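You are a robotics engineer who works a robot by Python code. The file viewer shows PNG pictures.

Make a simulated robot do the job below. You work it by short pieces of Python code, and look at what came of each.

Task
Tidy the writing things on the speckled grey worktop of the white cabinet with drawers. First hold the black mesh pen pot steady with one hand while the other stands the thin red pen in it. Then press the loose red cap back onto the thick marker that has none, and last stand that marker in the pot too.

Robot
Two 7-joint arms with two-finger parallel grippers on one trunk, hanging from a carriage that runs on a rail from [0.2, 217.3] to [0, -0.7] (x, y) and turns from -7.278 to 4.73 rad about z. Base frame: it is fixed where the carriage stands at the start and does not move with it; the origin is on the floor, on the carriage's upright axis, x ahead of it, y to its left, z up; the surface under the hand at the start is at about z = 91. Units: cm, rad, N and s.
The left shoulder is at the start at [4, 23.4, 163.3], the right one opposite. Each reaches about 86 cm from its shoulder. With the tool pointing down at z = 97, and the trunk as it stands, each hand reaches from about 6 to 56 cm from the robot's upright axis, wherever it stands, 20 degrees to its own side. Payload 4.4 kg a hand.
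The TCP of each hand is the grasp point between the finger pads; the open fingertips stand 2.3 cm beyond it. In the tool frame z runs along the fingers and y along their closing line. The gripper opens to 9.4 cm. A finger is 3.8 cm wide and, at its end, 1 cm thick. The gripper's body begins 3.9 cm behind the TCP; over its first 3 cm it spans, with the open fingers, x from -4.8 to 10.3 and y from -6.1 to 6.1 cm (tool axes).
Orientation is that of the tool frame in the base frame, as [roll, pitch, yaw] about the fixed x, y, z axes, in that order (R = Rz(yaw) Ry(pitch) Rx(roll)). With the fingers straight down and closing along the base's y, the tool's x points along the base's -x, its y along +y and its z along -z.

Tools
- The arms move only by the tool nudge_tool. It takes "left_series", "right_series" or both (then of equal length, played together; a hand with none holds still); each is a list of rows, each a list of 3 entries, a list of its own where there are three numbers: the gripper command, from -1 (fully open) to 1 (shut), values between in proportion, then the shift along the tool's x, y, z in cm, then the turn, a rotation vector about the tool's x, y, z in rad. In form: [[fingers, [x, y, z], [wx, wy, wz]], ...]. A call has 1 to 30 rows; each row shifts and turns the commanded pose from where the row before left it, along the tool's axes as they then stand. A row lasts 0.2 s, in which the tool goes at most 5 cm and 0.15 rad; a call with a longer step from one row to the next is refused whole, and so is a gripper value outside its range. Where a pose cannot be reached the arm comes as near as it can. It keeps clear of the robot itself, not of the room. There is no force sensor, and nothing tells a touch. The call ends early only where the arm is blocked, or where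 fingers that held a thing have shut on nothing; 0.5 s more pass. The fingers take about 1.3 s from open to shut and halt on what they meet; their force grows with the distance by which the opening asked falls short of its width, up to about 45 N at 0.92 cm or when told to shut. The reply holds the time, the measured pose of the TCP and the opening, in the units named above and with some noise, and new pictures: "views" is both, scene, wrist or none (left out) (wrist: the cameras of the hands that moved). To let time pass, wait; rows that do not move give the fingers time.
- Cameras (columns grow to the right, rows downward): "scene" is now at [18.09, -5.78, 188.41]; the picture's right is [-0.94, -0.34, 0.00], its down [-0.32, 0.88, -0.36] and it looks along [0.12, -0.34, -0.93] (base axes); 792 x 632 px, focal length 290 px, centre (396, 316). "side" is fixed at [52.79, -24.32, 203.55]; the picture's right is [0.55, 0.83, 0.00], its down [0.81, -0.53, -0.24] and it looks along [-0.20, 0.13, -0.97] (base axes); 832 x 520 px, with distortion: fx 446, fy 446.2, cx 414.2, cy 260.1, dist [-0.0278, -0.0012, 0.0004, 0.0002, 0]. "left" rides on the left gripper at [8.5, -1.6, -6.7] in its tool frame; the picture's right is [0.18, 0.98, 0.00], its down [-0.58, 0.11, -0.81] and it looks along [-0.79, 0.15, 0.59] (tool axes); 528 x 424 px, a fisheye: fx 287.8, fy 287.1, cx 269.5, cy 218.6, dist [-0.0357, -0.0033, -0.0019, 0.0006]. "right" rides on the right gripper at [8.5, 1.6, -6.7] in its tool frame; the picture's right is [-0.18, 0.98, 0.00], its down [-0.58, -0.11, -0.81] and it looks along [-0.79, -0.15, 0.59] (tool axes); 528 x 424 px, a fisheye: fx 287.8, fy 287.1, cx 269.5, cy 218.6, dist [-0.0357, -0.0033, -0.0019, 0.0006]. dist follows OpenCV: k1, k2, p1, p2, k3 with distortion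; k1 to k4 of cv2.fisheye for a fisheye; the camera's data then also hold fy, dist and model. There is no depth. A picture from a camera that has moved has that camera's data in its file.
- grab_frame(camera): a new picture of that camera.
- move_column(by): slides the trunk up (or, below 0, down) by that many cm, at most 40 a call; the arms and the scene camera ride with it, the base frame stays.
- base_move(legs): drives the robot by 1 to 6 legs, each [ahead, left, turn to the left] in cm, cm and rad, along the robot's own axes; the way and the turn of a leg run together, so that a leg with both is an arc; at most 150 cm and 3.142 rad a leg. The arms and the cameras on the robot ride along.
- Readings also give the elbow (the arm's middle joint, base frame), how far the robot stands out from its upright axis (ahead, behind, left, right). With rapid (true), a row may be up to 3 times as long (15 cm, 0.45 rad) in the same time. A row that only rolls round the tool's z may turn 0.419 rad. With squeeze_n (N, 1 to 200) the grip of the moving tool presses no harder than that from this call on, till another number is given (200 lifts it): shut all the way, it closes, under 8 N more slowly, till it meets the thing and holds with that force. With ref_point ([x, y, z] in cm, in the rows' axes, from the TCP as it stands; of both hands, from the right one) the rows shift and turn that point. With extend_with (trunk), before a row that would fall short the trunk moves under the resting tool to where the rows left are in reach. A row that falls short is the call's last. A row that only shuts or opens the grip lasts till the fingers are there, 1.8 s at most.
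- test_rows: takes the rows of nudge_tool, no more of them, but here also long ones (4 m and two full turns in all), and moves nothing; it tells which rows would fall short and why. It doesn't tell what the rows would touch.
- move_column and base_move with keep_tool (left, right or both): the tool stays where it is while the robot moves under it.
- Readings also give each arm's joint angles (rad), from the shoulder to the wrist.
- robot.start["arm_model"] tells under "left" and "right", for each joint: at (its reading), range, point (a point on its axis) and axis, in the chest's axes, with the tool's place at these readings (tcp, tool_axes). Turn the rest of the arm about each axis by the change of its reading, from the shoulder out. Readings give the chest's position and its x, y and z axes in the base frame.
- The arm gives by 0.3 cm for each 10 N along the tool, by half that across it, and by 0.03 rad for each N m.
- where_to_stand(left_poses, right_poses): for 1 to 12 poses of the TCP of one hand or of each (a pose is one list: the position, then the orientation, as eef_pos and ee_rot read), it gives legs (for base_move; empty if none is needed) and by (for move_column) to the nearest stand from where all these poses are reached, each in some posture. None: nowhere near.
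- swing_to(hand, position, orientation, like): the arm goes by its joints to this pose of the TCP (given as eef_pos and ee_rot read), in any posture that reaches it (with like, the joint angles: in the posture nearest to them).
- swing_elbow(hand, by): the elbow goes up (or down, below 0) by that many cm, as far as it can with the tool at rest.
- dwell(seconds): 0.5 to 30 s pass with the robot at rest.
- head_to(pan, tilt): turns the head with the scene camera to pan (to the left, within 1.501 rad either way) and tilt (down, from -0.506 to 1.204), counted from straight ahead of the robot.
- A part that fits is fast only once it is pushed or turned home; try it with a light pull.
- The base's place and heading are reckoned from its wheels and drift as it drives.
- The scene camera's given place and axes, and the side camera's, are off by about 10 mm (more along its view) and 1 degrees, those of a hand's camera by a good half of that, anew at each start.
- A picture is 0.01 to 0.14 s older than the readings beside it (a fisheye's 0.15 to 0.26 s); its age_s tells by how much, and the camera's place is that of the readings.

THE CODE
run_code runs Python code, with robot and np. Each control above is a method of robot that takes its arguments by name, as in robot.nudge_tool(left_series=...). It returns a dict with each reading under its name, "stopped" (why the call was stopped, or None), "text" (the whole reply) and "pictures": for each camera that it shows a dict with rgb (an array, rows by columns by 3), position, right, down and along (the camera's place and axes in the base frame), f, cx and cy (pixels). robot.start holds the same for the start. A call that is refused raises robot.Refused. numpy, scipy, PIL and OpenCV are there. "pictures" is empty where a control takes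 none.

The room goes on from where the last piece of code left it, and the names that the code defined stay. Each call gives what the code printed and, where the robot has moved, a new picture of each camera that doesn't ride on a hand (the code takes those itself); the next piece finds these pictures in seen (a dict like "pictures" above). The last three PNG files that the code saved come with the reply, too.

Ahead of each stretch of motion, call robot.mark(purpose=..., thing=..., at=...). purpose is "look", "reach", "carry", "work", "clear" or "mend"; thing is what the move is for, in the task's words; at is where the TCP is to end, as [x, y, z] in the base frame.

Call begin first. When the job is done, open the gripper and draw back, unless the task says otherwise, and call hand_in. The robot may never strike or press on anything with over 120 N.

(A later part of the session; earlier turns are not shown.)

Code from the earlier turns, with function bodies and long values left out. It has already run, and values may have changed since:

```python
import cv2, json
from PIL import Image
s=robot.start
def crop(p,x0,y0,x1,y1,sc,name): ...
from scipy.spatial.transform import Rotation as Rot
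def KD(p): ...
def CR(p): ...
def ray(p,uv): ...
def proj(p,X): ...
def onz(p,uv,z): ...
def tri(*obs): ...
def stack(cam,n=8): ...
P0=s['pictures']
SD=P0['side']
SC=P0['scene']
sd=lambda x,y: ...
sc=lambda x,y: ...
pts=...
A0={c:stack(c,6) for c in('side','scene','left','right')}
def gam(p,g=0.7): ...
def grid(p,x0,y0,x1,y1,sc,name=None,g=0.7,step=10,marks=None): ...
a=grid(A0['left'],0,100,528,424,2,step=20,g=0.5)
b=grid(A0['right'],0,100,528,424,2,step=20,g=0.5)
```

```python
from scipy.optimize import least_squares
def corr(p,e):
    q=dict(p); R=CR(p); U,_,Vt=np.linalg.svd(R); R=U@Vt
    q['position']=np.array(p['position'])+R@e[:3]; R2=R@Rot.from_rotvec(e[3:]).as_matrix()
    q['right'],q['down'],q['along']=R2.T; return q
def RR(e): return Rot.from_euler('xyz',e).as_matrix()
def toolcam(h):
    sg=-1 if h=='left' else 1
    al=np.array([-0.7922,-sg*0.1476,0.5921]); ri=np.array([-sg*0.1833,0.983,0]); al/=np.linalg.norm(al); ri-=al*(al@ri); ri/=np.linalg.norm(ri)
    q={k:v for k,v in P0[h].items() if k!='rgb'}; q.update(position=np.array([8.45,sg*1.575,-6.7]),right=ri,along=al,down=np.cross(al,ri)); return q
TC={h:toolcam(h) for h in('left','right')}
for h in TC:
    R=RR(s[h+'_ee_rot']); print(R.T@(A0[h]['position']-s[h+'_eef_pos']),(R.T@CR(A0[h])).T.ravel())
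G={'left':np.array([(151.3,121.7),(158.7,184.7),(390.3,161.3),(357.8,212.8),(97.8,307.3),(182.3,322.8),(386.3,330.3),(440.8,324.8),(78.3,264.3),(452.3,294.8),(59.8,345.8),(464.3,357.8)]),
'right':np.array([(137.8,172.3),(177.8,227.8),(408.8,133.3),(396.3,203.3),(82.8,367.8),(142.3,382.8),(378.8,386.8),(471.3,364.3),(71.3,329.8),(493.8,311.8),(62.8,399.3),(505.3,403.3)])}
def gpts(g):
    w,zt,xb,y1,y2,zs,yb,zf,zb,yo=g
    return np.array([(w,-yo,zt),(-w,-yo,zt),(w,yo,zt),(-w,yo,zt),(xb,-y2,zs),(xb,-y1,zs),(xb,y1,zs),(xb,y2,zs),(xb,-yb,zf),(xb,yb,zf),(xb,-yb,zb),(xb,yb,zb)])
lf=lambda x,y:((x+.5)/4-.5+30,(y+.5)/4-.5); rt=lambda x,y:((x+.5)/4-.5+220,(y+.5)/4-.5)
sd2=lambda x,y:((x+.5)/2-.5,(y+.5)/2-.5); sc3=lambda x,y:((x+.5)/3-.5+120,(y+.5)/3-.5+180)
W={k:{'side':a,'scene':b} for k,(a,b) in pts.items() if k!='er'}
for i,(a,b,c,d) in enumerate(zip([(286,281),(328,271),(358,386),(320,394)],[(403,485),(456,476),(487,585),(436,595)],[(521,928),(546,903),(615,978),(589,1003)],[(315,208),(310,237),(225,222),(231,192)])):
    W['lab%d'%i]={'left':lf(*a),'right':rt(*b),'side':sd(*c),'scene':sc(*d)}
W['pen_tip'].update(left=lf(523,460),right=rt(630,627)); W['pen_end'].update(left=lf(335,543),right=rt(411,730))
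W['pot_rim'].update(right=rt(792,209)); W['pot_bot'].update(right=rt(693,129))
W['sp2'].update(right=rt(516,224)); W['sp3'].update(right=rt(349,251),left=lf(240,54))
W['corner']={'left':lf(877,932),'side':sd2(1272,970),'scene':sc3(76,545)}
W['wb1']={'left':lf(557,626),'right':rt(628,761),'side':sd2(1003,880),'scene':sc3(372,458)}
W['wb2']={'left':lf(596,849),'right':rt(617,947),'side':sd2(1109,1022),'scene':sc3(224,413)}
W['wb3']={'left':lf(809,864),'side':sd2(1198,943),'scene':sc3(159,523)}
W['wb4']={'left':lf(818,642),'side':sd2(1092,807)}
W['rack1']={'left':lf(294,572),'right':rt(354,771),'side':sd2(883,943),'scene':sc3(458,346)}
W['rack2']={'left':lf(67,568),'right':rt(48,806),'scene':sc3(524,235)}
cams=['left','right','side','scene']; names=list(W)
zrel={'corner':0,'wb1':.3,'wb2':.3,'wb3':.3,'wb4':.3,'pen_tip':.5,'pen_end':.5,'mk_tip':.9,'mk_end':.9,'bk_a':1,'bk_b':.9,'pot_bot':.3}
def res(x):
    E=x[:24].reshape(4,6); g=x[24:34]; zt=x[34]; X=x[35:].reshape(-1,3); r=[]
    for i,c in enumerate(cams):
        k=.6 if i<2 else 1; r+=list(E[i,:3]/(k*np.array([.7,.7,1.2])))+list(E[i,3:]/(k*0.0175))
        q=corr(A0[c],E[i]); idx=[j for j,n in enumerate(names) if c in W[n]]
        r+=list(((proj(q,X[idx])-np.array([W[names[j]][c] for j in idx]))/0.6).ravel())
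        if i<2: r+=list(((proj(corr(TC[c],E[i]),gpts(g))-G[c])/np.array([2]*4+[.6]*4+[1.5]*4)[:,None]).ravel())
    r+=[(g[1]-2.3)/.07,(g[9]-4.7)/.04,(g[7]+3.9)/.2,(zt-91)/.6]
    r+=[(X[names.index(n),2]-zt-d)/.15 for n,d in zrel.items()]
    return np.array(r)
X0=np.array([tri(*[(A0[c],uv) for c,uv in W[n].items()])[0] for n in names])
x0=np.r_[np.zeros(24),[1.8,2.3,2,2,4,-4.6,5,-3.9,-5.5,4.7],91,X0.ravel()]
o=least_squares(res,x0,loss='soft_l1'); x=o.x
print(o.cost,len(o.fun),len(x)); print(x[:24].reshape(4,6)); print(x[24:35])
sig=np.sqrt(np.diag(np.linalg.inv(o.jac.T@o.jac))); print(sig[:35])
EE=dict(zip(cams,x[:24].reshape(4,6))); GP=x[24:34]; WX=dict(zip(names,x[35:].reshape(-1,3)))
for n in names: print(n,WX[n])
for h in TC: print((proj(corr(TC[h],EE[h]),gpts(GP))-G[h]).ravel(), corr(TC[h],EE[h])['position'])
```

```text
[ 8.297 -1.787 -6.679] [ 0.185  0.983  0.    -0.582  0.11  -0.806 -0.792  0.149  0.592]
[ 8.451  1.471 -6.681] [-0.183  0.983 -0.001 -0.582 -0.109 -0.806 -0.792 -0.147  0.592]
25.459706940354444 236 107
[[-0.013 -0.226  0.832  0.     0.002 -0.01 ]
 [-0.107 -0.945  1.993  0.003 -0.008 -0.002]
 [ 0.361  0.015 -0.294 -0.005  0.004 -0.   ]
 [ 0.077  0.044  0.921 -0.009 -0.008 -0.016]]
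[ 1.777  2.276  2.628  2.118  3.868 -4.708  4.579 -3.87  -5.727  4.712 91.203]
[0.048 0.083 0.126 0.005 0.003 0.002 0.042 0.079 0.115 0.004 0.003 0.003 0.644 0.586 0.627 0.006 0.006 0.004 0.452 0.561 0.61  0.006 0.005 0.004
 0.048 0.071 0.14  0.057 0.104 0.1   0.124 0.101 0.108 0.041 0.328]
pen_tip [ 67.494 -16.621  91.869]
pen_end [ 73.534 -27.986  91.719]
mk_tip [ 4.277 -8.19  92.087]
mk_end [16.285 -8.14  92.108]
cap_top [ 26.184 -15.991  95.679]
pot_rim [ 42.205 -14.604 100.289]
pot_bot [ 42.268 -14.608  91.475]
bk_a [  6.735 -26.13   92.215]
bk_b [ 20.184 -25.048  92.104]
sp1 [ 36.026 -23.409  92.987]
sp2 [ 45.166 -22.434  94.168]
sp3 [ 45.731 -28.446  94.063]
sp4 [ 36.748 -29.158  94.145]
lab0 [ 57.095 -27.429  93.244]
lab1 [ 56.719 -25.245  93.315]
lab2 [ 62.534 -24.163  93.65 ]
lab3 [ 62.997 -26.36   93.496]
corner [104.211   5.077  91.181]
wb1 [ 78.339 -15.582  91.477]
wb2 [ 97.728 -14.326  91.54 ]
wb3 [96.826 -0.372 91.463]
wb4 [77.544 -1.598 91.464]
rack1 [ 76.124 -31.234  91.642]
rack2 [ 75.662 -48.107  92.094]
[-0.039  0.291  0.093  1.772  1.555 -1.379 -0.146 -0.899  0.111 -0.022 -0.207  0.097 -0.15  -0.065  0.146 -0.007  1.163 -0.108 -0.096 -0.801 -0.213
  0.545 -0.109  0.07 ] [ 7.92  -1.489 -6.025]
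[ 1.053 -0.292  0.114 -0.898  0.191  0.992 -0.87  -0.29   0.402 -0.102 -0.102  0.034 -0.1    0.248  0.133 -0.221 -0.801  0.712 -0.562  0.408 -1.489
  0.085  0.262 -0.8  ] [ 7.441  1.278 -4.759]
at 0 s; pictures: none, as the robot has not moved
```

```python
AM=s['arm_model']
def rv(a,t):
    a=np.array(a,float);a/=np.linalg.norm(a);K=np.array([[0,-a[2],a[1]],[a[2],0,-a[0]],[-a[1],a[0],0]]);return np.eye(3)+np.sin(t)*K+(1-np.cos(t))*K@K
def fk(h,q,st):
    m=AM[h]; R=rv([0,0,1],st[2]); t=np.array([st[0],st[1],st[3]],float); P=[];Ax=[]
    for i in range(7):
        p=np.array(m['point'][i]); P.append(R@p+t); Ax.append(R@np.array(m['axis'][i]))
        Ri=rv(m['axis'][i],q[i]-m['at'][i]); t=R@(p-Ri@p)+t; R=R@Ri
    return R@np.array(m['tcp'])+t,R@np.array(m['tool_axes']).T,np.array(P),np.array(Ax)
def ik(h,p,R,st,q0,n=60,center=0.05):
    rg=np.array(AM[h]['range']); q=np.array(q0,float); mid=rg.mean(1); hw=(rg[:,1]-rg[:,0])/2
    for it in range(n):
        t,Rt,P,Ax=fk(h,q,st); e=np.r_[(p-t)/30,Rot.from_matrix(R@Rt.T).as_rotvec()]
        J=np.vstack([np.cross(Ax,t-P).T/30,Ax.T]); Ji=J.T@np.linalg.inv(J@J.T+1e-3*np.eye(6))
        dq=Ji@e
        if it<n-6: dq+=(np.eye(7)-Ji@J)@(-center*((q-mid)/hw)**3)
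        dq*=min(1,.3/max(np.abs(dq).max(),1e-9)); q=np.clip(q+dq,rg[:,0],rg[:,1])
    t,Rt,P,Ax=fk(h,q,st)
    return q,np.linalg.norm(p-t)+30*Rot.from_matrix(R@Rt.T).magnitude(),P
st0=(0,0,0,163.34)
for h in('left','right'): print(fk(h,s[h+'_joint angles'],st0)[:2])
for i in range(3): print(robot.grab_frame(camera='left')['pictures']['left']['position'])
r=robot.test_rows(left_series=[[-1,[0,0,1],[0,0,0]]]); print(r)
C0={c:corr(A0[c],EE[c]) for c in cams}
print('wall',[onz(C0['side'],sd2(*u),91.2) for u in[(157,85),(420,575),(680,1038)]],[onz(C0['scene'],sc3(*u),91.2) for u in[(500,168),(1225,412)]])
print('front',[onz(C0['side'],sd2(*u),91.2) for u in[(657,107),(1272,970)]])
print('bottle top',tri((C0['side'],sd(153,872)),(C0['right'],(198,186))),onz(C0['side'],sd(0,800),116),onz(C0['side'],sd(180,820),96))
print('board',tri((C0['scene'],sc3(463,183)),(C0['right'],rt(108,1030)),(C0['left'],lf(12,765)),(C0['side'],sd2(817,1007))))
print('slat',tri((C0['scene'],sc3(425,322)),(C0['right'],rt(362,862)),(C0['side'],sd2(895,973))))
print('rim',[np.linalg.norm(onz(C0['right'],rt(*u),100.29)-WX['pot_rim']) for u in[(905,210),(792,324),(677,205),(790,96)]],[np.linalg.norm(onz(C0['side'],sd(*u),100.29)-WX['pot_rim']) for u in[(493,588),(633,588),(563,518)]])
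print('bot',[np.linalg.norm(onz(C0['right'],rt(*u),91.47)-WX['pot_bot']) for u in[(592,120),(795,135),(680,35),(700,225)]])
print('trunk corner',tri((C0['side'],sd2(597,137)),(C0['scene'],sc3(1094,614))))
```

```text
(array([ 44.918,  -0.05 , 129.843]), array([[-1.   , -0.   ,  0.002],
       [-0.   ,  1.   ,  0.001],
       [-0.002,  0.001, -1.   ]]))
(array([ 37.024, -31.75 , 128.027]), array([[-1.   ,  0.001, -0.001],
       [ 0.001,  1.   ,  0.   ],
       [ 0.001,  0.   , -1.   ]]))
[ 36.41  -1.79 136.4 ]
[ 36.41  -1.79 136.4 ]
[ 36.41  -1.79 136.4 ]
{'stopped': None, 'text': 'every row is in reach', 'every row is in reach': '', 'pictures': {}}
wall [array([-82.424, -55.932,  91.2  ]), array([  7.327, -56.315,  91.2  ]), array([ 71.848, -56.409,  91.2  ])] [array([ 84.058, -56.486,  91.2  ]), array([-12.621, -56.403,  91.2  ])]
front [array([-36.194,   5.05 ,  91.2  ]), array([104.22 ,   5.047,  91.2  ])]
bottle top (array([ 44.653, -39.509, 117.331]), [0.22, 0.22]) [ 37.494 -44.422 116.   ] [ 40.797 -40.731  96.   ]
board (array([ 74.084, -41.813, 108.235]), [2.38, 1.61, 0.74, 2.94])
slat (array([ 78.456, -31.518,  96.28 ]), [0.18, 0.21, 0.07])
rim [np.float64(4.307122495335182), np.float64(4.299099869967843), np.float64(3.948089426524574), np.float64(3.9885297110543445)] [np.float64(4.106420917856282), np.float64(4.055191785544091), np.float64(4.069138012763853)]
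bot [np.float64(4.068824301114615), np.float64(4.325133101555362), np.float64(4.017032304419535), np.float64(4.216137084288835)]
trunk corner (array([  9.266, -14.81 , 148.942]), [0.11, 0.11])
at 0 s; pictures: scene, side
```

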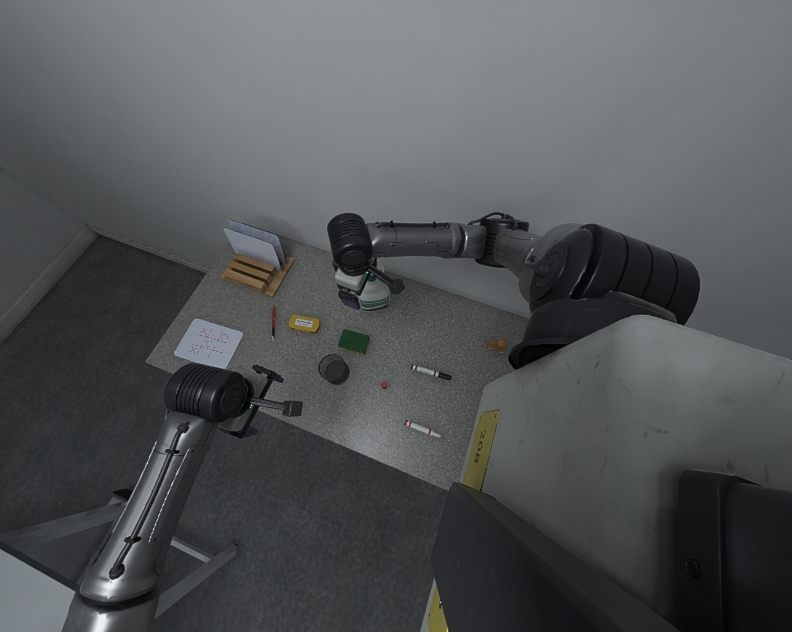

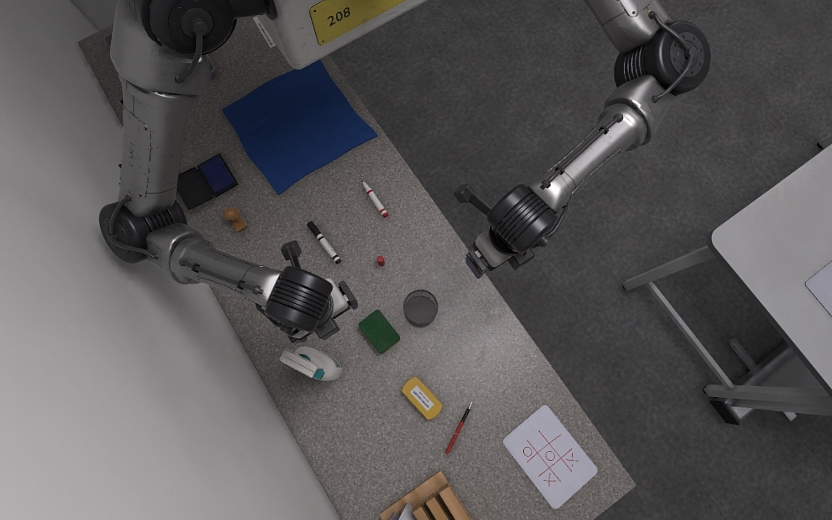

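```python
D=np.radians
def ori(az,tilt):
    "tool points along azimuth az, tilt below level; camera (tool x) under/behind"
    a,t=D(az),D(tilt); f=np.array([np.cos(a),np.sin(a),0]); u=np.array([0,0,1.])
    z=f*np.cos(t)-u*np.sin(t); x=-f*np.sin(t)-u*np.cos(t); return np.array([x,np.cross(z,x),z]).T
def pose6(p,R): return [float(v) for v in p]+[float(v) for v in Rot.from_matrix(R).as_euler('xyz')]
def simpath(h,q,wps,n=8,show=True):
    for (p0,R0,s0),(p1,R1,s1) in zip(wps[:-1],wps[1:]):
        w=Rot.from_matrix(R1@R0.T).as_rotvec(); worst=0
        for t in np.linspace(0,1,n+1)[1:]:
            q,e,P=ik(h,np.array(p0)*(1-t)+np.array(p1)*t,Rot.from_rotvec(w*t).as_matrix()@R0,np.array(s0)*(1-t)+np.array(s1)*t,q,n=12); worst=max(worst,e)
        if show: print(' ',h,np.array(p1),'err %.2f'%worst,q.round(2),'elbow',P[3].round(0))
    return q
pl,pr=s['left_eef_pos'],s['right_eef_pos']; Rd=ori(0,90)
for y,th,zc in[(3,-50,138),(3,-60,140),(3,-70,141)]:
    s1=(0,y,D(th),163.34); s2=(0,y,D(th),zc); dz=163.34-zc; print(y,th,zc)
    simpath('left',s['left_joint angles'],[(pl,Rd,st0),(pl,Rd,s1),((72,-25,103+dz),ori(-62,90),s1),((72,-25,103),ori(-62,90),s2),((72.3,-25.8,93.6),ori(-62,90),s2),((60,-20,110),ori(-75,60),s2),((43,-13,113),ori(-120,18),s2),((43,-13,102.6),ori(-120,18),s2)])
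    simpath('right',s['right_joint angles'],[(pr,Rd,st0),(pr,Rd,s1),((35,-14.6,107+dz),ori(0,50),s1),((35,-14.6,107),ori(0,50),s2),((40.6,-14.6,99.5),ori(0,50),s2)])
print(robot.where_to_stand(left_poses=[pose6((72.3,-25.8,93.6),ori(-62,90)),pose6((43,-13,113),ori(-120,18)),pose6((43,-13,102.6),ori(-120,18))],right_poses=[pose6((40.6,-14.6,99.5),ori(0,50))]*3)['text'])
```

```text
3 -50 138
  left [ 44.71  -0.02 129.72] err 0.00 [ 0.84  1.3  -1.39  2.34  1.06 -1.33  1.96] elbow [ 54.  30. 155.]
  left [ 72.   -25.   128.34] err 0.00 [ 1.2   0.52 -1.31  0.71  1.31 -1.37 -0.04] elbow [ 53.   1. 152.]
  left [ 72 -25 103] err 0.00 [ 1.17  0.51 -1.21  0.71  1.23 -1.4  -0.05] elbow [ 53.   1. 126.]
  left [ 72.3 -25.8  93.6] err 2.09 [ 1.08  0.33 -1.12  0.33  1.14 -1.23 -0.24] elbow [ 49.  -4. 122.]
  left [ 60 -20 110] err 0.00 [ 0.84  0.99 -0.98  1.81  1.05 -1.1   0.29] elbow [ 55.  20. 124.]
  left [ 43 -13 113] err 0.00 [ 0.23  1.2  -0.66  2.15  2.16 -0.47 -1.22] elbow [ 51.  33. 124.]
  left [ 43.  -13.  102.6] err 0.00 [-0.04  0.89 -0.42  1.93  1.99 -0.69 -1.36] elbow [ 44.  32. 113.]
  right [ 37.   -31.6  128.03] err 0.00 [ 0.96  0.06 -1.24  1.38  0.91 -1.68  0.3 ] elbow [  5. -39. 143.]
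  right [ 35.   -14.6  132.34] err 0.00 [ 0.82  0.11 -1.46  1.97  0.35 -1.37  0.83] elbow [  2. -37. 138.]
  right [ 35.  -14.6 107. ] err 0.00 [ 0.79  0.1  -1.44  1.97  0.34 -1.38  0.8 ] elbow [  1. -36. 112.]
  right [ 40.6 -14.6  99.5] err 0.00 [ 0.71  0.01 -1.43  1.64  0.28 -1.15  0.7 ] elbow [  3. -32. 110.]
3 -60 140
  left [ 44.71  -0.02 129.72] err 0.00 [ 0.71  1.53 -1.4   2.43  0.99 -1.17  2.06] elbow [ 56.  27. 160.]
  left [ 72.   -25.   126.34] err 0.00 [ 1.05  0.82 -1.21  0.97  1.3  -1.35  0.08] elbow [ 57.   3. 151.]
  left [ 72 -25 103] err 0.00 [ 1.02  0.81 -1.15  0.97  1.27 -1.37  0.07] elbow [ 56.   3. 127.]
  left [ 72.3 -25.8  93.6] err 0.00 [ 0.96  0.59 -1.08  0.54  1.21 -1.21 -0.15] elbow [ 52.  -3. 122.]
  left [ 60 -20 110] err 0.00 [ 0.65  1.25 -0.93  1.92  1.03 -0.93  0.42] elbow [ 57.  20. 130.]
  left [ 43 -13 113] err 0.00 [-0.45  1.35 -0.17  2.2   2.65 -0.33 -1.75] elbow [ 53.  30. 131.]
  left [ 43.  -13.  102.6] err 0.00 [-0.4   0.85 -0.09  1.96  2.03 -0.69 -1.48] elbow [ 43.  31. 116.]
  right [ 37.   -31.6  128.03] err 0.00 [ 0.99 -0.14 -1.31  1.18  0.91 -1.64  0.18] elbow [  4. -35. 144.]
  right [ 35.   -14.6  130.34] err 0.00 [ 0.78 -0.02 -1.51  1.84  0.37 -1.27  0.7 ] elbow [ -2. -33. 137.]
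  right [ 35.  -14.6 107. ] err 0.00 [ 0.75 -0.02 -1.48  1.84  0.35 -1.28  0.66] elbow [ -2. -32. 113.]
  right [ 40.6 -14.6  99.5] err 0.00 [ 0.66 -0.14 -1.46  1.48  0.3  -1.05  0.54] elbow [  0. -28. 111.]
3 -70 141
  left [ 44.71  -0.02 129.72] err 0.00 [ 0.58  1.75 -1.48  2.5   0.87 -0.95  2.21] elbow [ 58.  22. 166.]
  left [ 72.   -25.   125.34] err 0.00 [ 0.84  1.09 -1.08  1.15  1.35 -1.29  0.15] elbow [ 59.   3. 151.]
  left [ 72 -25 103] err 0.00 [ 0.82  1.08 -1.04  1.15  1.33 -1.3   0.14] elbow [ 59.   3. 129.]
  left [ 72.3 -25.8  93.6] err 0.00 [ 0.76  0.88 -1.    0.82  1.28 -1.17 -0.01] elbow [ 55.  -1. 123.]
  left [ 60 -20 110] err 0.00 [ 0.39  1.54 -0.89  2.01  0.98 -0.68  0.64] elbow [ 60.  17. 139.]
  left [ 43 -13 113] err 4.44 [ 1.88  1.89 -2.57  2.24 -0.08  0.33  0.92] elbow [ 54.  28. 135.]
  left [ 43.  -13.  102.6] err 6.30 [ 0.89  1.45 -2.06  1.99  0.95  0.63 -0.13] elbow [ 60.  15. 135.]
  right [ 37.   -31.6  128.03] err 0.00 [ 1.01 -0.36 -1.36  0.97  0.91 -1.58  0.05] elbow [  4. -31. 146.]
  right [ 35.   -14.6  129.34] err 0.00 [ 0.75 -0.14 -1.55  1.72  0.41 -1.2   0.57] elbow [ -4. -29. 137.]
  right [ 35.  -14.6 107. ] err 0.00 [ 0.7  -0.15 -1.51  1.72  0.39 -1.22  0.51] elbow [ -5. -28. 113.]
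  right [ 40.6 -14.6  99.5] err 0.00 [ 0.6  -0.28 -1.49  1.34  0.34 -0.99  0.38] elbow [ -1. -23. 112.]
legs: [[0.0, 0.0, -1.047]]
by: -30.0
at 0 s; pictures: scene, side
```

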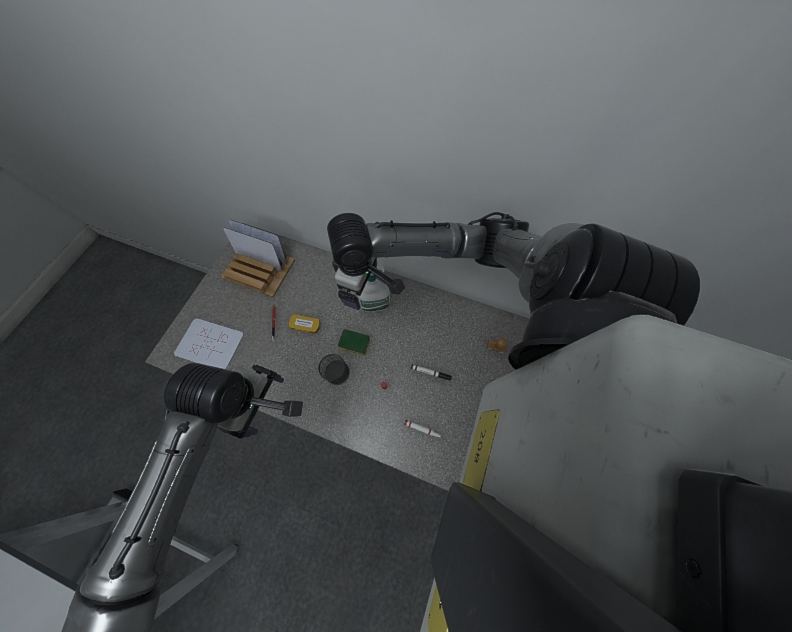

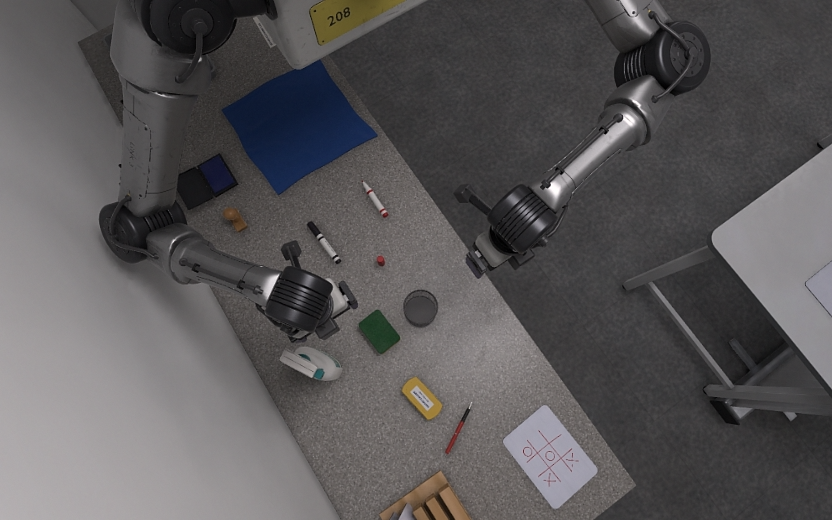

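```python
def show(r):
    print(r['text'])
robot.mark(purpose='reach',thing='thin red pen and black mesh pen pot',at=[72.3,-25.8,93.6])
r=robot.base_move(legs=[[0,3,0],[0,0,-1.06]],keep_tool='both'); show(r); last=r
```

```text
t: 9.8
left_eef_pos: [44.82, -0.37, 129.76]
left_ee_rot: [-3.139, 0.005, 3.129]
left_width: 9.41
left_joint angles: [0.724, 1.552, -1.421, 2.44, 0.99, -1.154, 2.068]
left_elbow: [56.54, 26.05, 160.75]
right_eef_pos: [36.72, -31.98, 128.03]
right_ee_rot: [3.137, 0.002, 3.129]
right_width: 9.39
right_joint angles: [0.826, -0.225, -1.04, 1.169, 0.609, -1.777, 0.021]
right_elbow: [3.99, -30.69, 140.05]
trunk travel left (down, up): [-76.9, 0.1]
robot x, y, heading: [0.25, 2.8, -1.06]
stands out: [54.7, 9.4, 67.9, 30.3]
chest position: [0.01, 3.07, 163.31]
chest axes: [[0.4826, -0.8758, 0.0], [0.8758, 0.4826, 0.0], [0.0, 0.0, 1.0]]
head pan, tilt: [-1.223, 1.201]
at 10 s; pictures: scene, side
```

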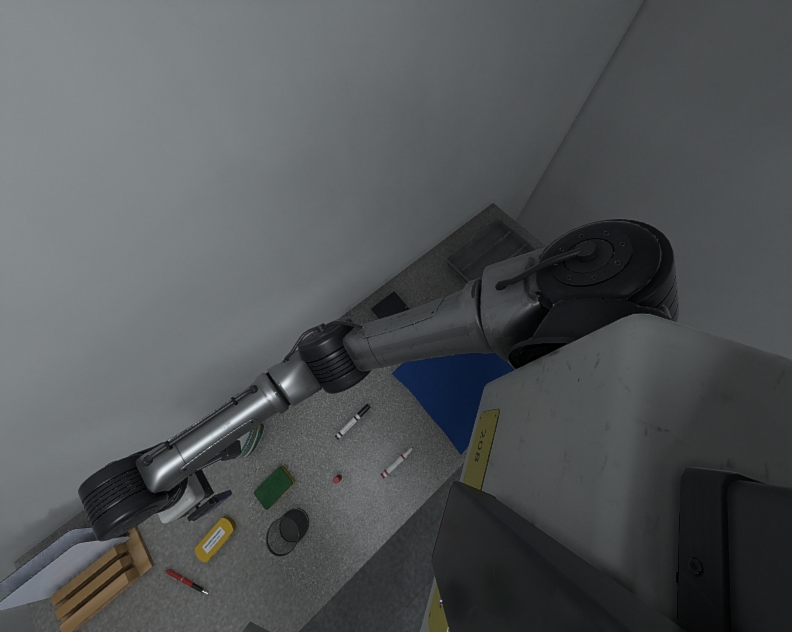

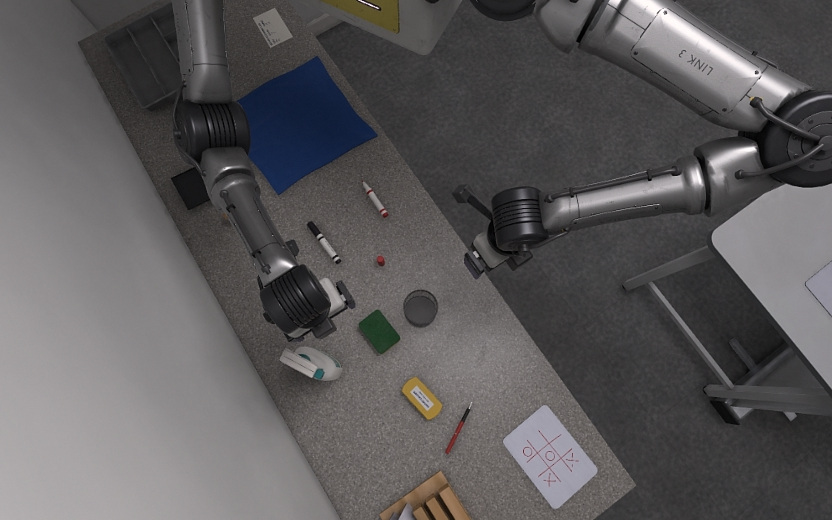

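```python
from scipy.spatial.transform import Slerp
from scipy.interpolate import PchipInterpolator
def stand(r):
    c=r['chest position'];a=r['chest axes'][0]; return (c[0],c[1],np.arctan2(a[1],a[0]),c[2])
def cur(h,r=None):
    r=r or last; return np.array(r[h+'_eef_pos']),RR(r[h+'_ee_rot'])
gw=lambda w: float(np.clip(1-2*w/9.4,-1,1))
def rows(h,wps,start=None):
    """wps: (row index, p, R, grip until then); smooth spline through them"""
    p0,R0=start or cur(h); T=[0]+[w[0] for w in wps]
    P=np.array([p0]+[w[1] for w in wps],float); f=PchipInterpolator(T,P); sl=Slerp(T,Rot.from_matrix([R0]+[w[2] for w in wps]))
    out=[];p,R=p0,R0
    for i in range(1,T[-1]+1):
        p1=f(i);R1=sl(i).as_matrix(); g=[w[3] for w in wps if w[0]>=i][0]
        out.append([g,(R.T@(p1-p)).tolist(),Rot.from_matrix(R.T@R1).as_rotvec().tolist()]); p,R=p1,R1
    print(h,'max step',round(max(np.linalg.norm(o[1]) for o in out),2),round(max(np.linalg.norm(o[2]) for o in out),3))
    return out
LOG=[dict(r=s,pics=A0)]
def snap(cs=('left','right','side','scene'),n=4):
    A={c:stack(c,n) for c in cs}; LOG.append(dict(r=last,pics=A))
    for h in('left','right'):
        p,R=cur(h); f=fk(h,last[h+'_joint angles'],stand(last))
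        print(len(LOG)-1,h,'fk-read',f[0]-p,Rot.from_matrix(f[1]@R.T).as_rotvec(),'cam in tool',R.T@(A[h]['position']-p) if h in A else '')
    return A
A1=snap()
L=rows('left',[(12,(71.8,-24.9,129.3),ori(-62,90),gw(3.6))])
Rr=rows('right',[(12,(33,-14.7,130.6),ori(0,50),-1)])
t=robot.test_rows(left_series=L,right_series=Rr); print(t['text'])
if t['text'].startswith('every row'):
    robot.mark(purpose='reach',thing='thin red pen and black mesh pen pot',at=[72.3,-25.8,93.6])
    last=robot.nudge_tool(left_series=L,right_series=Rr); show(last)
    A2=snap(); grid(A2['left'],0,0,528,424,2,'a.png',step=50); grid(A2['right'],0,0,528,424,2,'b.png',step=50)
```

```text
1 left fk-read [-0.068  0.038  0.126] [-0.     0.003  0.   ] cam in tool [ 8.477 -1.595 -6.768]
1 right fk-read [-0.036 -0.006  0.045] [-0.002  0.003 -0.   ] cam in tool [ 8.396  1.485 -6.59 ]
left max step 3.04 0.089
right max step 1.49 0.058
every row is in reach
t: 12.7
left_eef_pos: [72.03, -25.06, 129.25]
left_ee_rot: [-3.137, -0.006, 2.061]
left_width: 3.59
left_joint angles: [1.107, 0.895, -1.265, 1.049, 1.361, -1.377, 0.117]
left_elbow: [57.83, 3.23, 152.46]
right_eef_pos: [32.98, -14.54, 130.42]
right_ee_rot: [-3.137, 0.694, -3.138]
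right_width: 9.39
right_joint angles: [0.429, -0.063, -1.227, 1.901, 0.211, -1.41, 0.309]
right_elbow: [-6.2, -23.62, 129.85]
left joints allow a turn about the tool's z of: [3.142, -2.793]
right joints allow a turn about the tool's z of: [0.524, -5.061]
trunk travel left (down, up): [-76.9, 0.1]
robot x, y, heading: [0.25, 2.8, -1.06]
stands out: [64.1, 9.4, 58.2, 29.5]
chest position: [0.02, 3.07, 163.26]
chest axes: [[0.4829, -0.8757, 0.0], [0.8757, 0.4829, 0.0002], [-0.0001, -0.0001, 1.0]]
head pan, tilt: [-1.223, 1.201]
2 left fk-read [0.037 0.107 0.142] [-0.004  0.     0.001] cam in tool [ 8.4   -1.486 -6.653]
2 right fk-read [-0.054  0.064  0.088] [ 0.001 -0.001  0.002] cam in tool [ 8.501  1.498 -6.729]
at 13 s; pictures: scene, side, a.png, b.png
```

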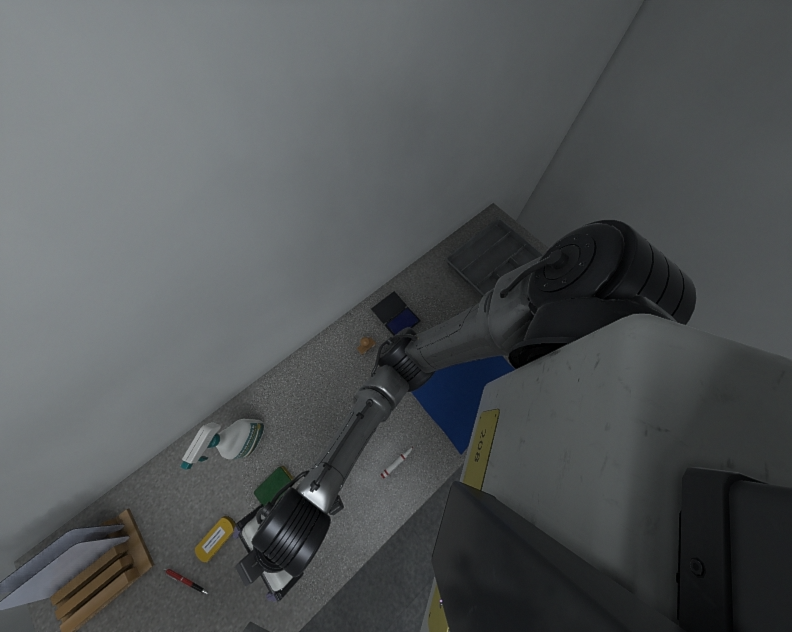

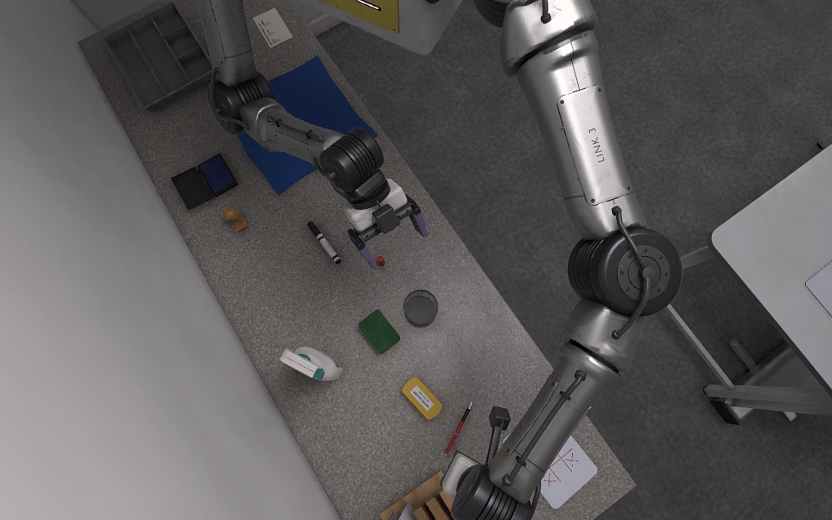

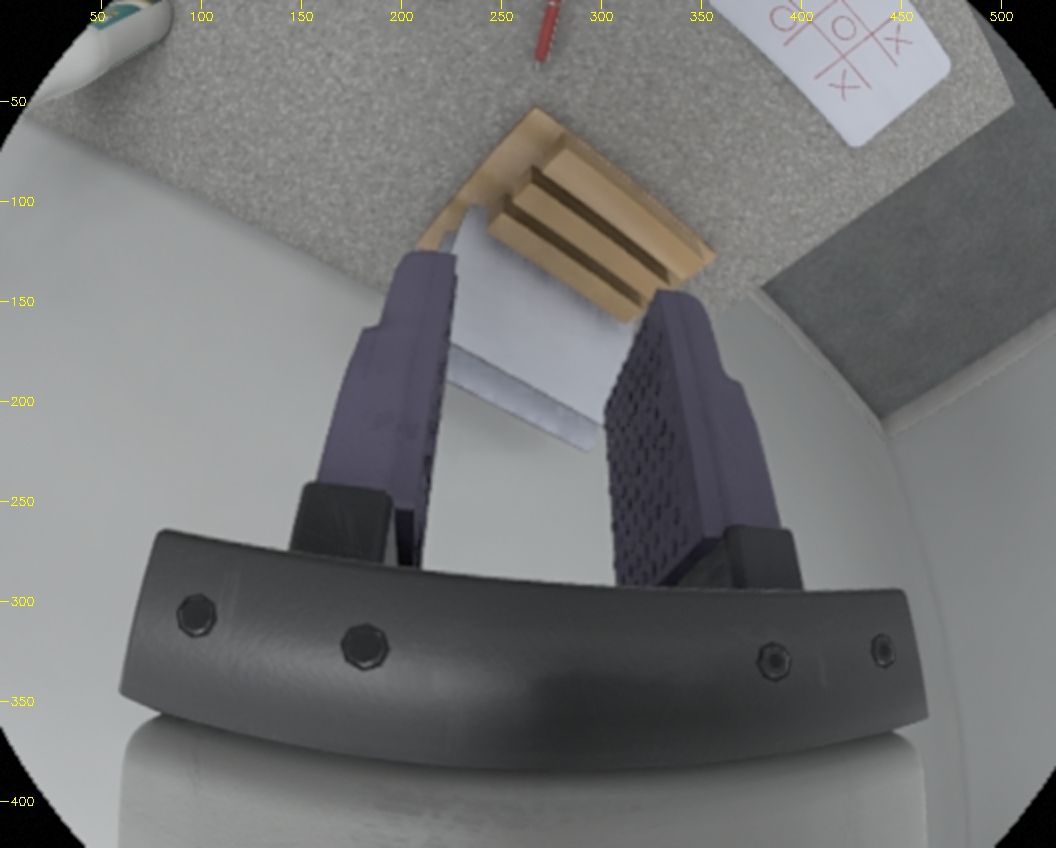

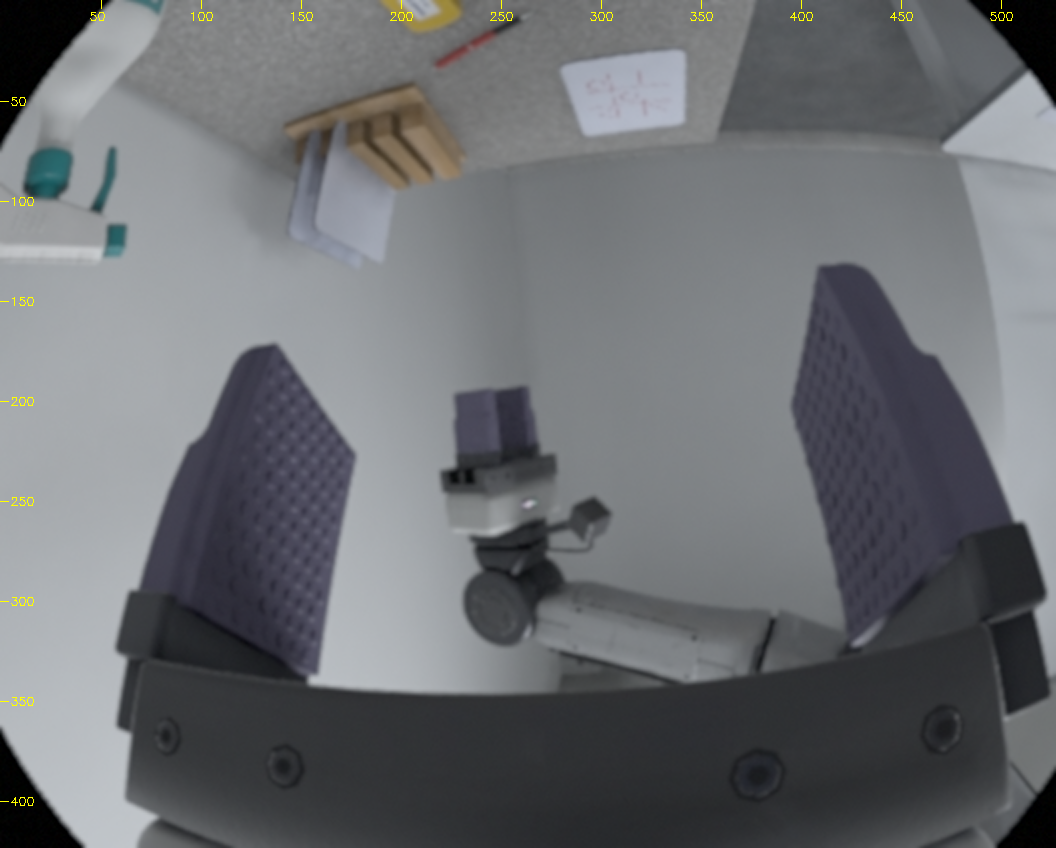

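```python
robot.mark(purpose='reach',thing='black mesh pen pot and thin red pen',at=[40.6,-14.6,99.5])
last=robot.move_column(by=-25); show(last)
A3=snap()
def circ(c,r,n=60): 
    a=np.linspace(0,2*np.pi,n,endpoint=False); return np.array(c)+r*np.c_[np.cos(a),np.sin(a),0*a]
allp=np.vstack([np.array(list(WX.values())),circ(WX['pot_rim'],4.1),circ(WX['pot_bot'],4.1)])
for h,n in(('left','a.png'),('right','b.png')): grid(A3[h],0,0,528,424,2,n,step=50,marks=proj(corr(A3[h],EE[h]),allp))
```

```text
t: 16.2
left_eef_pos: [72.01, -25.01, 104.3]
left_ee_rot: [-3.138, -0.003, 2.064]
left_width: 3.59
left_joint angles: [1.119, 0.901, -1.292, 1.059, 1.372, -1.367, 0.129]
left_elbow: [57.59, 3.67, 128.0]
right_eef_pos: [32.82, -14.69, 105.61]
right_ee_rot: [-3.137, 0.694, -3.138]
right_width: 9.39
right_joint angles: [0.435, -0.061, -1.227, 1.904, 0.216, -1.414, 0.312]
right_elbow: [-5.79, -23.77, 104.71]
trunk travel left (down, up): [-51.9, 25.1]
robot x, y, heading: [0.25, 2.79, -1.06]
stands out: [64.1, 9.4, 58.3, 29.5]
chest position: [0.01, 2.98, 138.24]
chest axes: [[0.4828, -0.8757, 0.0001], [0.8757, 0.4828, 0.0], [-0.0001, 0.0, 1.0]]
head pan, tilt: [-1.223, 1.201]
3 left fk-read [-0.055  0.007  0.091] [-0.001 -0.001  0.   ] cam in tool [ 8.457 -1.631 -6.699]
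3 right fk-read [ 0.057 -0.023  0.017] [-0.     0.001  0.001] cam in tool [ 8.38   1.438 -6.719]
at 16 s; pictures: scene, side, a.png, b.png
```

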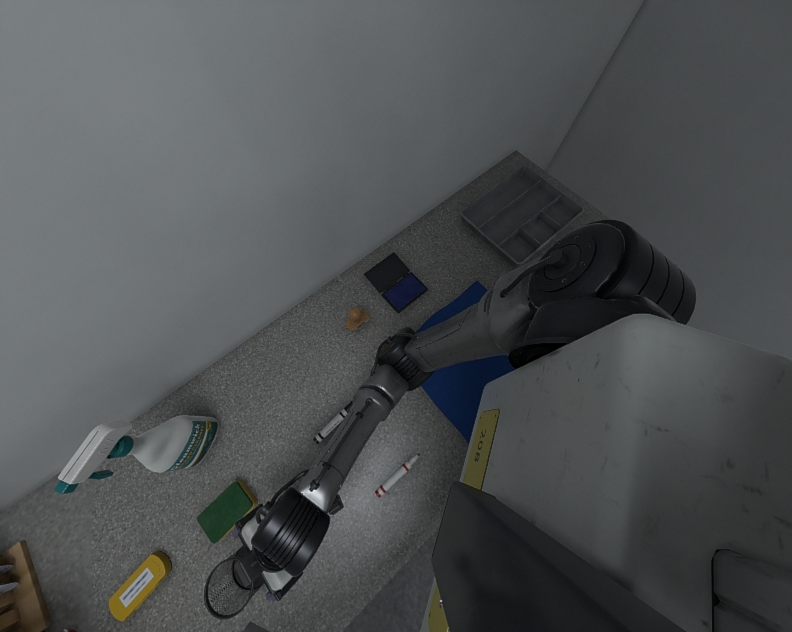

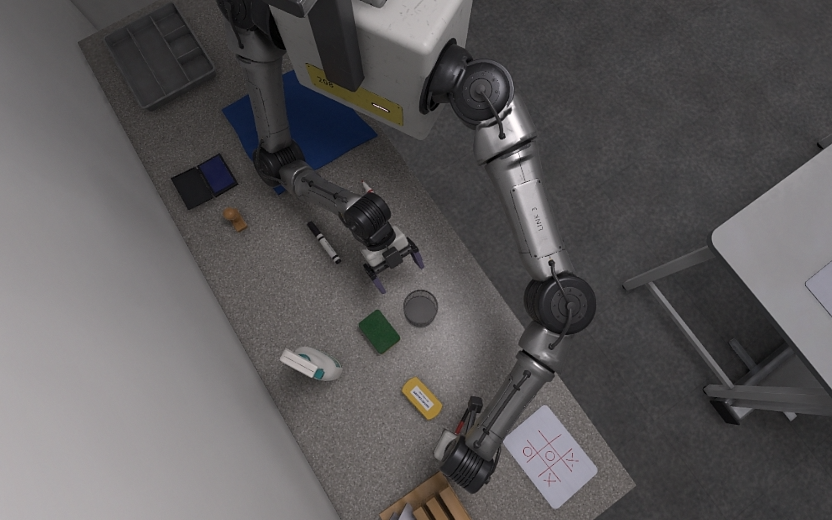

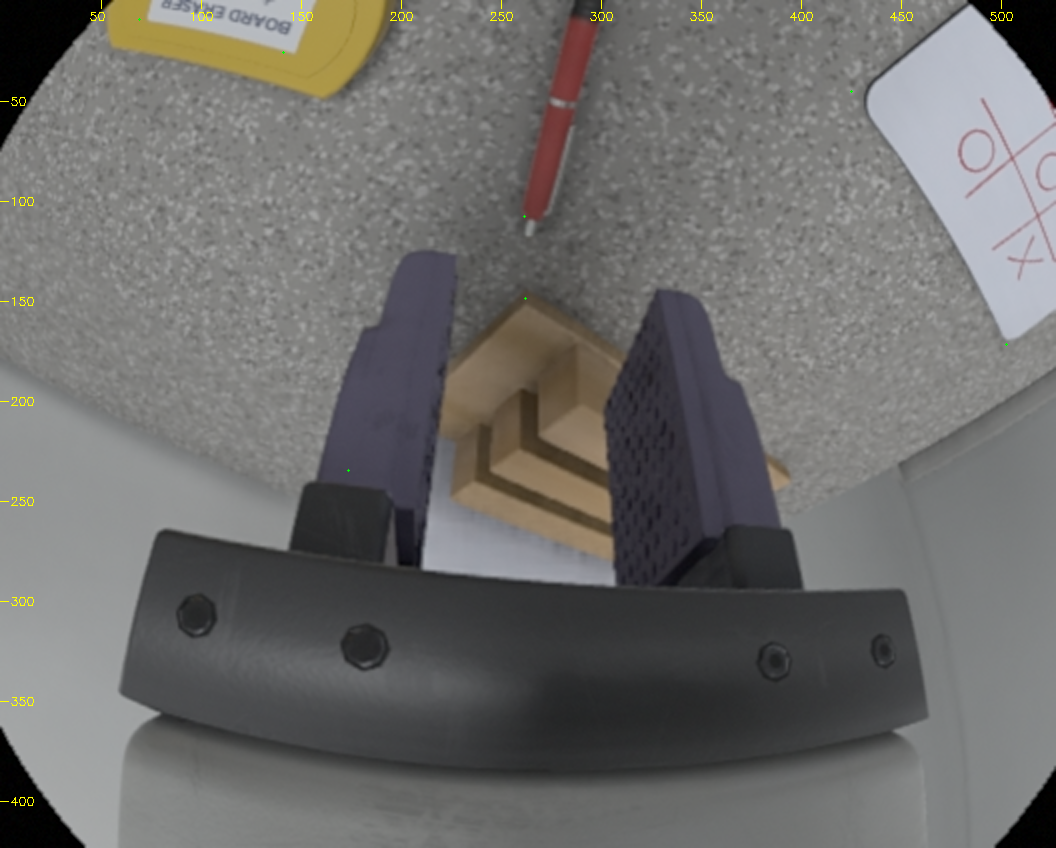

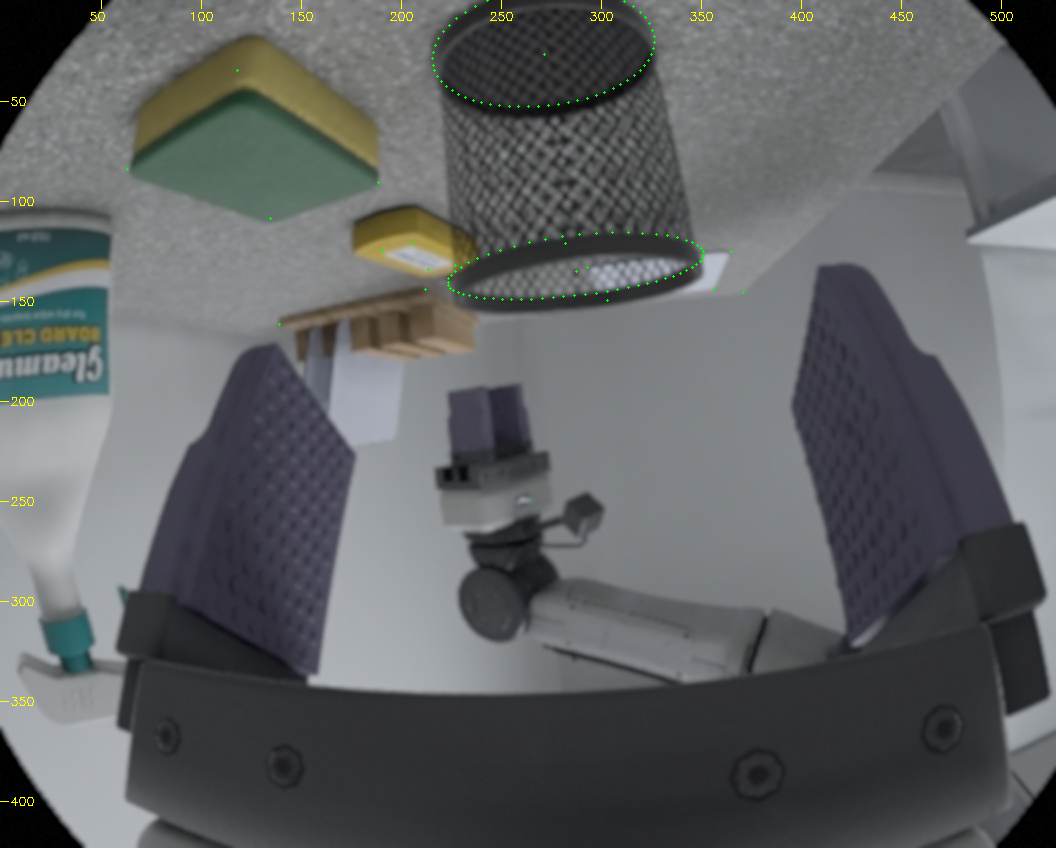

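```python
def toolpose(h,i):
    r=LOG[i]['r']; p,R=cur(h,r); ps=[p];Rs=[R]
    f=fk(h,r[h+'_joint angles'],stand(r)); ps.append(f[0]-[0,0,.08]); Rs.append(f[1])
    if h in LOG[i]['pics']:
        c=LOG[i]['pics'][h]; Rc=CR(c)@CR(TC[h]).T; Rs.append(Rc); ps.append(c['position']-Rc@TC[h]['position'])
    return np.mean(ps,0),Rot.from_matrix(Rs).mean().as_matrix()
def rawcam(c,i):
    q=dict(LOG[i]['pics'][c])
    if c in TC:
        p,R=toolpose(c,i); q['position']=p+R@TC[c]['position']; q['right'],q['down'],q['along']=(R@CR(TC[c])).T
    return q
VE={}
def cam(c,i): return corr(corr(rawcam(c,i),EE[c]),VE.get((c,i),np.zeros(6)))
def ortho(p,x0,x1,y0,y1,res,z):
    xs=np.arange(x0,x1,res);ys=np.arange(y0,y1,res);X,Y=np.meshgrid(xs,ys);Pw=np.c_[X.ravel(),Y.ravel(),np.full(X.size,z)]
    u=proj(p,Pw).astype(np.float32).reshape(X.shape+(2,)); u[((Pw-p['position'])@p['along']).reshape(X.shape)<0]=-10
    return cv2.remap(p['rgb'].astype(np.float32),u[...,0],u[...,1],cv2.INTER_CUBIC)
def match(va,vb,box,z=91.2,res=.08,half=25,srch=10,sig=1.5,thr=.5,step=30):
    pa,pb=cam(*va),cam(*vb); ims=[];ok=[]
    for p in(pa,pb):
        o=ortho(p,*box,res,z); g=o.mean(2); ok.append((g>55)&(g<185)&(np.ptp(o,axis=2)<22)&(o[...,2]-o[...,1]<6))
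        ims.append(cv2.GaussianBlur(g,(0,0),sig)-cv2.GaussianBlur(g,(0,0),sig*4))
    out=[];H,Wd=ims[0].shape;m=half+srch
    for y in range(m,H-m,step):
        for x in range(m,Wd-m,step):
            if min(k[y-m:y+m,x-m:x+m].mean() for k in ok)<.985: continue
            c=cv2.matchTemplate(ims[1][y-m:y+m+1,x-m:x+m+1],ims[0][y-half:y+half+1,x-half:x+half+1],cv2.TM_CCOEFF_NORMED)
            j,i=np.unravel_index(c.argmax(),c.shape)
            if c[j,i]<thr or min(i,j)<1 or max(i,j)>2*srch-1: continue
            dx=.5*(c[j,i-1]-c[j,i+1])/(c[j,i-1]-2*c[j,i]+c[j,i+1]);dy=.5*(c[j-1,i]-c[j+1,i])/(c[j-1,i]-2*c[j,i]+c[j+1,i])
            Xa=np.array([box[0]+x*res,box[2]+y*res,z]);d=np.array([i+dx-srch,j+dy-srch,0])*res
            out.append((proj(pa,Xa)[0],proj(pb,Xa+d)[0],Xa,d,c[j,i]))
    if out: print(va,vb,len(out),np.median([o[3] for o in out],0),np.std([o[3] for o in out],0),np.mean([o[4] for o in out]))
    else: print(va,vb,0)
    return out
M={}
for va,vb,box in[(('left',3),('left',2),(50,100,-56,-10)),(('left',3),('left',1),(50,100,-56,-10)),(('left',3),('right',1),(50,100,-56,-10)),(('left',3),('side',0),(50,100,-56,-10)),(('left',2),('right',1),(40,100,-56,-10)),(('left',2),('left',1),(40,100,-56,-10)),
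   (('left',1),('right',1),(35,85,-45,5)),(('left',1),('left',0),(35,85,-45,5)),(('right',1),('right',0),(35,85,-56,5)),(('left',1),('side',0),(35,85,-45,5)),(('right',1),('side',0),(35,85,-56,5)),(('right',3),('side',0),(30,65,-45,5)),(('right',3),('right',1),(30,65,-45,5)),(('right',3),('left',1),(30,65,-45,5)),(('scene',3),('side',0),(0,75,-50,5))]:
    M[va,vb]=match(va,vb,box)
```

```text
('left', 3) ('left', 2) 85 [ 0.139 -0.44   0.   ] [0.169 0.081 0.   ] 0.9479702
('left', 3) ('left', 1) 66 [-0.439 -0.06   0.   ] [0.057 0.064 0.   ] 0.8491545
('left', 3) ('right', 1) 56 [-0.383 -0.336  0.   ] [0.107 0.064 0.   ] 0.73764426
('left', 3) ('side', 0) 84 [-0.369 -0.351  0.   ] [0.084 0.12  0.   ] 0.9327548
('left', 2) ('right', 1) 78 [-0.559  0.086  0.   ] [0.066 0.045 0.   ] 0.74629945
('left', 2) ('left', 1) 77 [-0.559  0.394  0.   ] [0.039 0.024 0.   ] 0.8922303
('left', 1) ('right', 1) 106 [ 0.018 -0.353  0.   ] [0.027 0.026 0.   ] 0.90699047
('left', 1) ('left', 0) 156 [-0.018 -0.113  0.   ] [0.03  0.024 0.   ] 0.9706209
('right', 1) ('right', 0) 164 [-0.048  0.009  0.   ] [0.07  0.053 0.   ] 0.9505378
('left', 1) ('side', 0) 153 [-0.095 -0.31   0.   ] [0.08  0.063 0.   ] 0.91895807
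('right', 1) ('side', 0) 143 [-0.033  0.027  0.   ] [0.064 0.045 0.   ] 0.8121839
('right', 3) ('side', 0) 53 [ 0.027 -0.098  0.   ] [0.052 0.072 0.   ] 0.7254449
('right', 3) ('right', 1) 47 [ 0.149 -0.161  0.   ] [0.076 0.087 0.   ] 0.7805891
('right', 3) ('left', 1) 47 [0.162 0.192 0.   ] [0.094 0.092 0.   ] 0.76122266
('scene', 3) ('side', 0) 47 [0.738 0.01  0.   ] [0.044 0.023 0.   ] 0.8833418
at 16 s; pictures: none, as the robot has not moved
```

```python
def rays(p,uv):
    K,Dd=KD(p); a=np.array(uv,float).reshape(-1,1,2)
    n=(cv2.fisheye.undistortPoints(a,K,Dd) if p.get('model')=='fisheye' else cv2.undistortPoints(a,K,Dd)).reshape(-1,2)
    return np.c_[n,np.ones(len(n))]
def hit(p,n,z):
    d=n@CR(p).T; return p['position']+d*((z-p['position'][2])/d[:,2])[:,None]
def bundle(sp=.1,sr=.002,zprior=(91,.6)):
    global EE,VE,ZT,GP
    views=sorted({v for k,m in M.items() if m for v in k}); raw={v:{k:a for k,a in rawcam(*v).items() if k!='rgb'} for v in views}
    N={k:(rays(raw[k[0]],[o[0] for o in m]),rays(raw[k[1]],[o[1] for o in m])) for k,m in M.items() if m}
    def f(x):
        E=dict(zip(cams,x[:24].reshape(4,6))); g=x[24:34]; zt=x[34]; V=dict(zip(views,x[35:].reshape(-1,6))); r=[]
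        for i,c in enumerate(cams):
            k=.7 if i<2 else 1; r+=[E[c][:3]/(k*np.array([.7,.7,1.4])),E[c][3:]/(k*0.0175)]
            if i<2: r.append(((proj(corr(TC[c],E[c]),gpts(g))-G[c])/np.array([2]*4+[.6]*4+[1.5]*4)[:,None]).ravel())
        r.append([(g[1]-2.3)/.07,(g[9]-4.7)/.04,(g[7]+3.9)/.2,(zt-zprior[0])/zprior[1]])
        C={v:corr(corr(raw[v],E[v[0]]),V[v]) for v in views}
        for v in views:
            k=3 if v[1]==0 else 1; r+=[V[v][:3]/sp/k,V[v][3:]/sr/k]
        for k,(a,b) in N.items(): r.append(((hit(C[k[0]],a,zt)-hit(C[k[1]],b,zt))[:,:2]/.04).ravel())
        return np.concatenate(r)
    x0=np.r_[np.concatenate([EE[c] for c in cams]),GP,91.2,np.zeros(6*len(views))]
    o=least_squares(f,x0,loss='soft_l1',x_scale='jac',max_nfev=30); x=o.x; sg=np.sqrt(np.diag(np.linalg.inv(o.jac.T@o.jac)))
    EE=dict(zip(cams,x[:24].reshape(4,6))); VE=dict(zip(views,x[35:].reshape(-1,6))); ZT=x[34]; GP=x[24:34]
    print('cost',o.cost,len(o.fun),'ZT',ZT,sg[34]); print(x[:24].reshape(4,6)); print(GP)
    for v in views: print(v,VE[v])
bundle()
a=grid(A3['left'],230,0,330,130,8); Image.fromarray(a).save('a.png'); grid(A3['right'],200,0,370,170,6,'b.png')
```

```text
cost 324.09406589176587 2854 ZT 90.99058126389667 0.10895368046767602
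[[-0.084 -0.189  0.747  0.003  0.006 -0.01 ]
 [-0.072 -0.951  1.951  0.002 -0.007 -0.001]
 [ 0.195  0.581 -0.819  0.001  0.008  0.002]
 [-0.454  0.812 -0.102 -0.004 -0.002 -0.015]]
[ 1.786  2.278  2.489  2.193  4.004 -4.728  4.738 -3.862 -5.782  4.733]
('left', 0) [ 0.018  0.2    0.021 -0.001 -0.001  0.002]
('left', 1) [-0.146  0.126  0.028 -0.001  0.     0.001]
('left', 2) [-0.191 -0.014 -0.141  0.005  0.002 -0.   ]
('left', 3) [-0.005 -0.028 -0.055 -0.001 -0.003  0.001]
('right', 0) [ 0.061 -0.037  0.107 -0.001 -0.     0.002]
('right', 1) [-0.009 -0.036  0.063 -0.     0.002  0.   ]
('right', 3) [ 0.029 -0.043  0.002  0.001  0.     0.001]
('scene', 3) [-0.008  0.011 -0.    -0.    -0.    -0.   ]
('side', 0) [ 0.035  0.085 -0.032  0.     0.001  0.   ]
at 16 s; pictures: a.png, b.png
```

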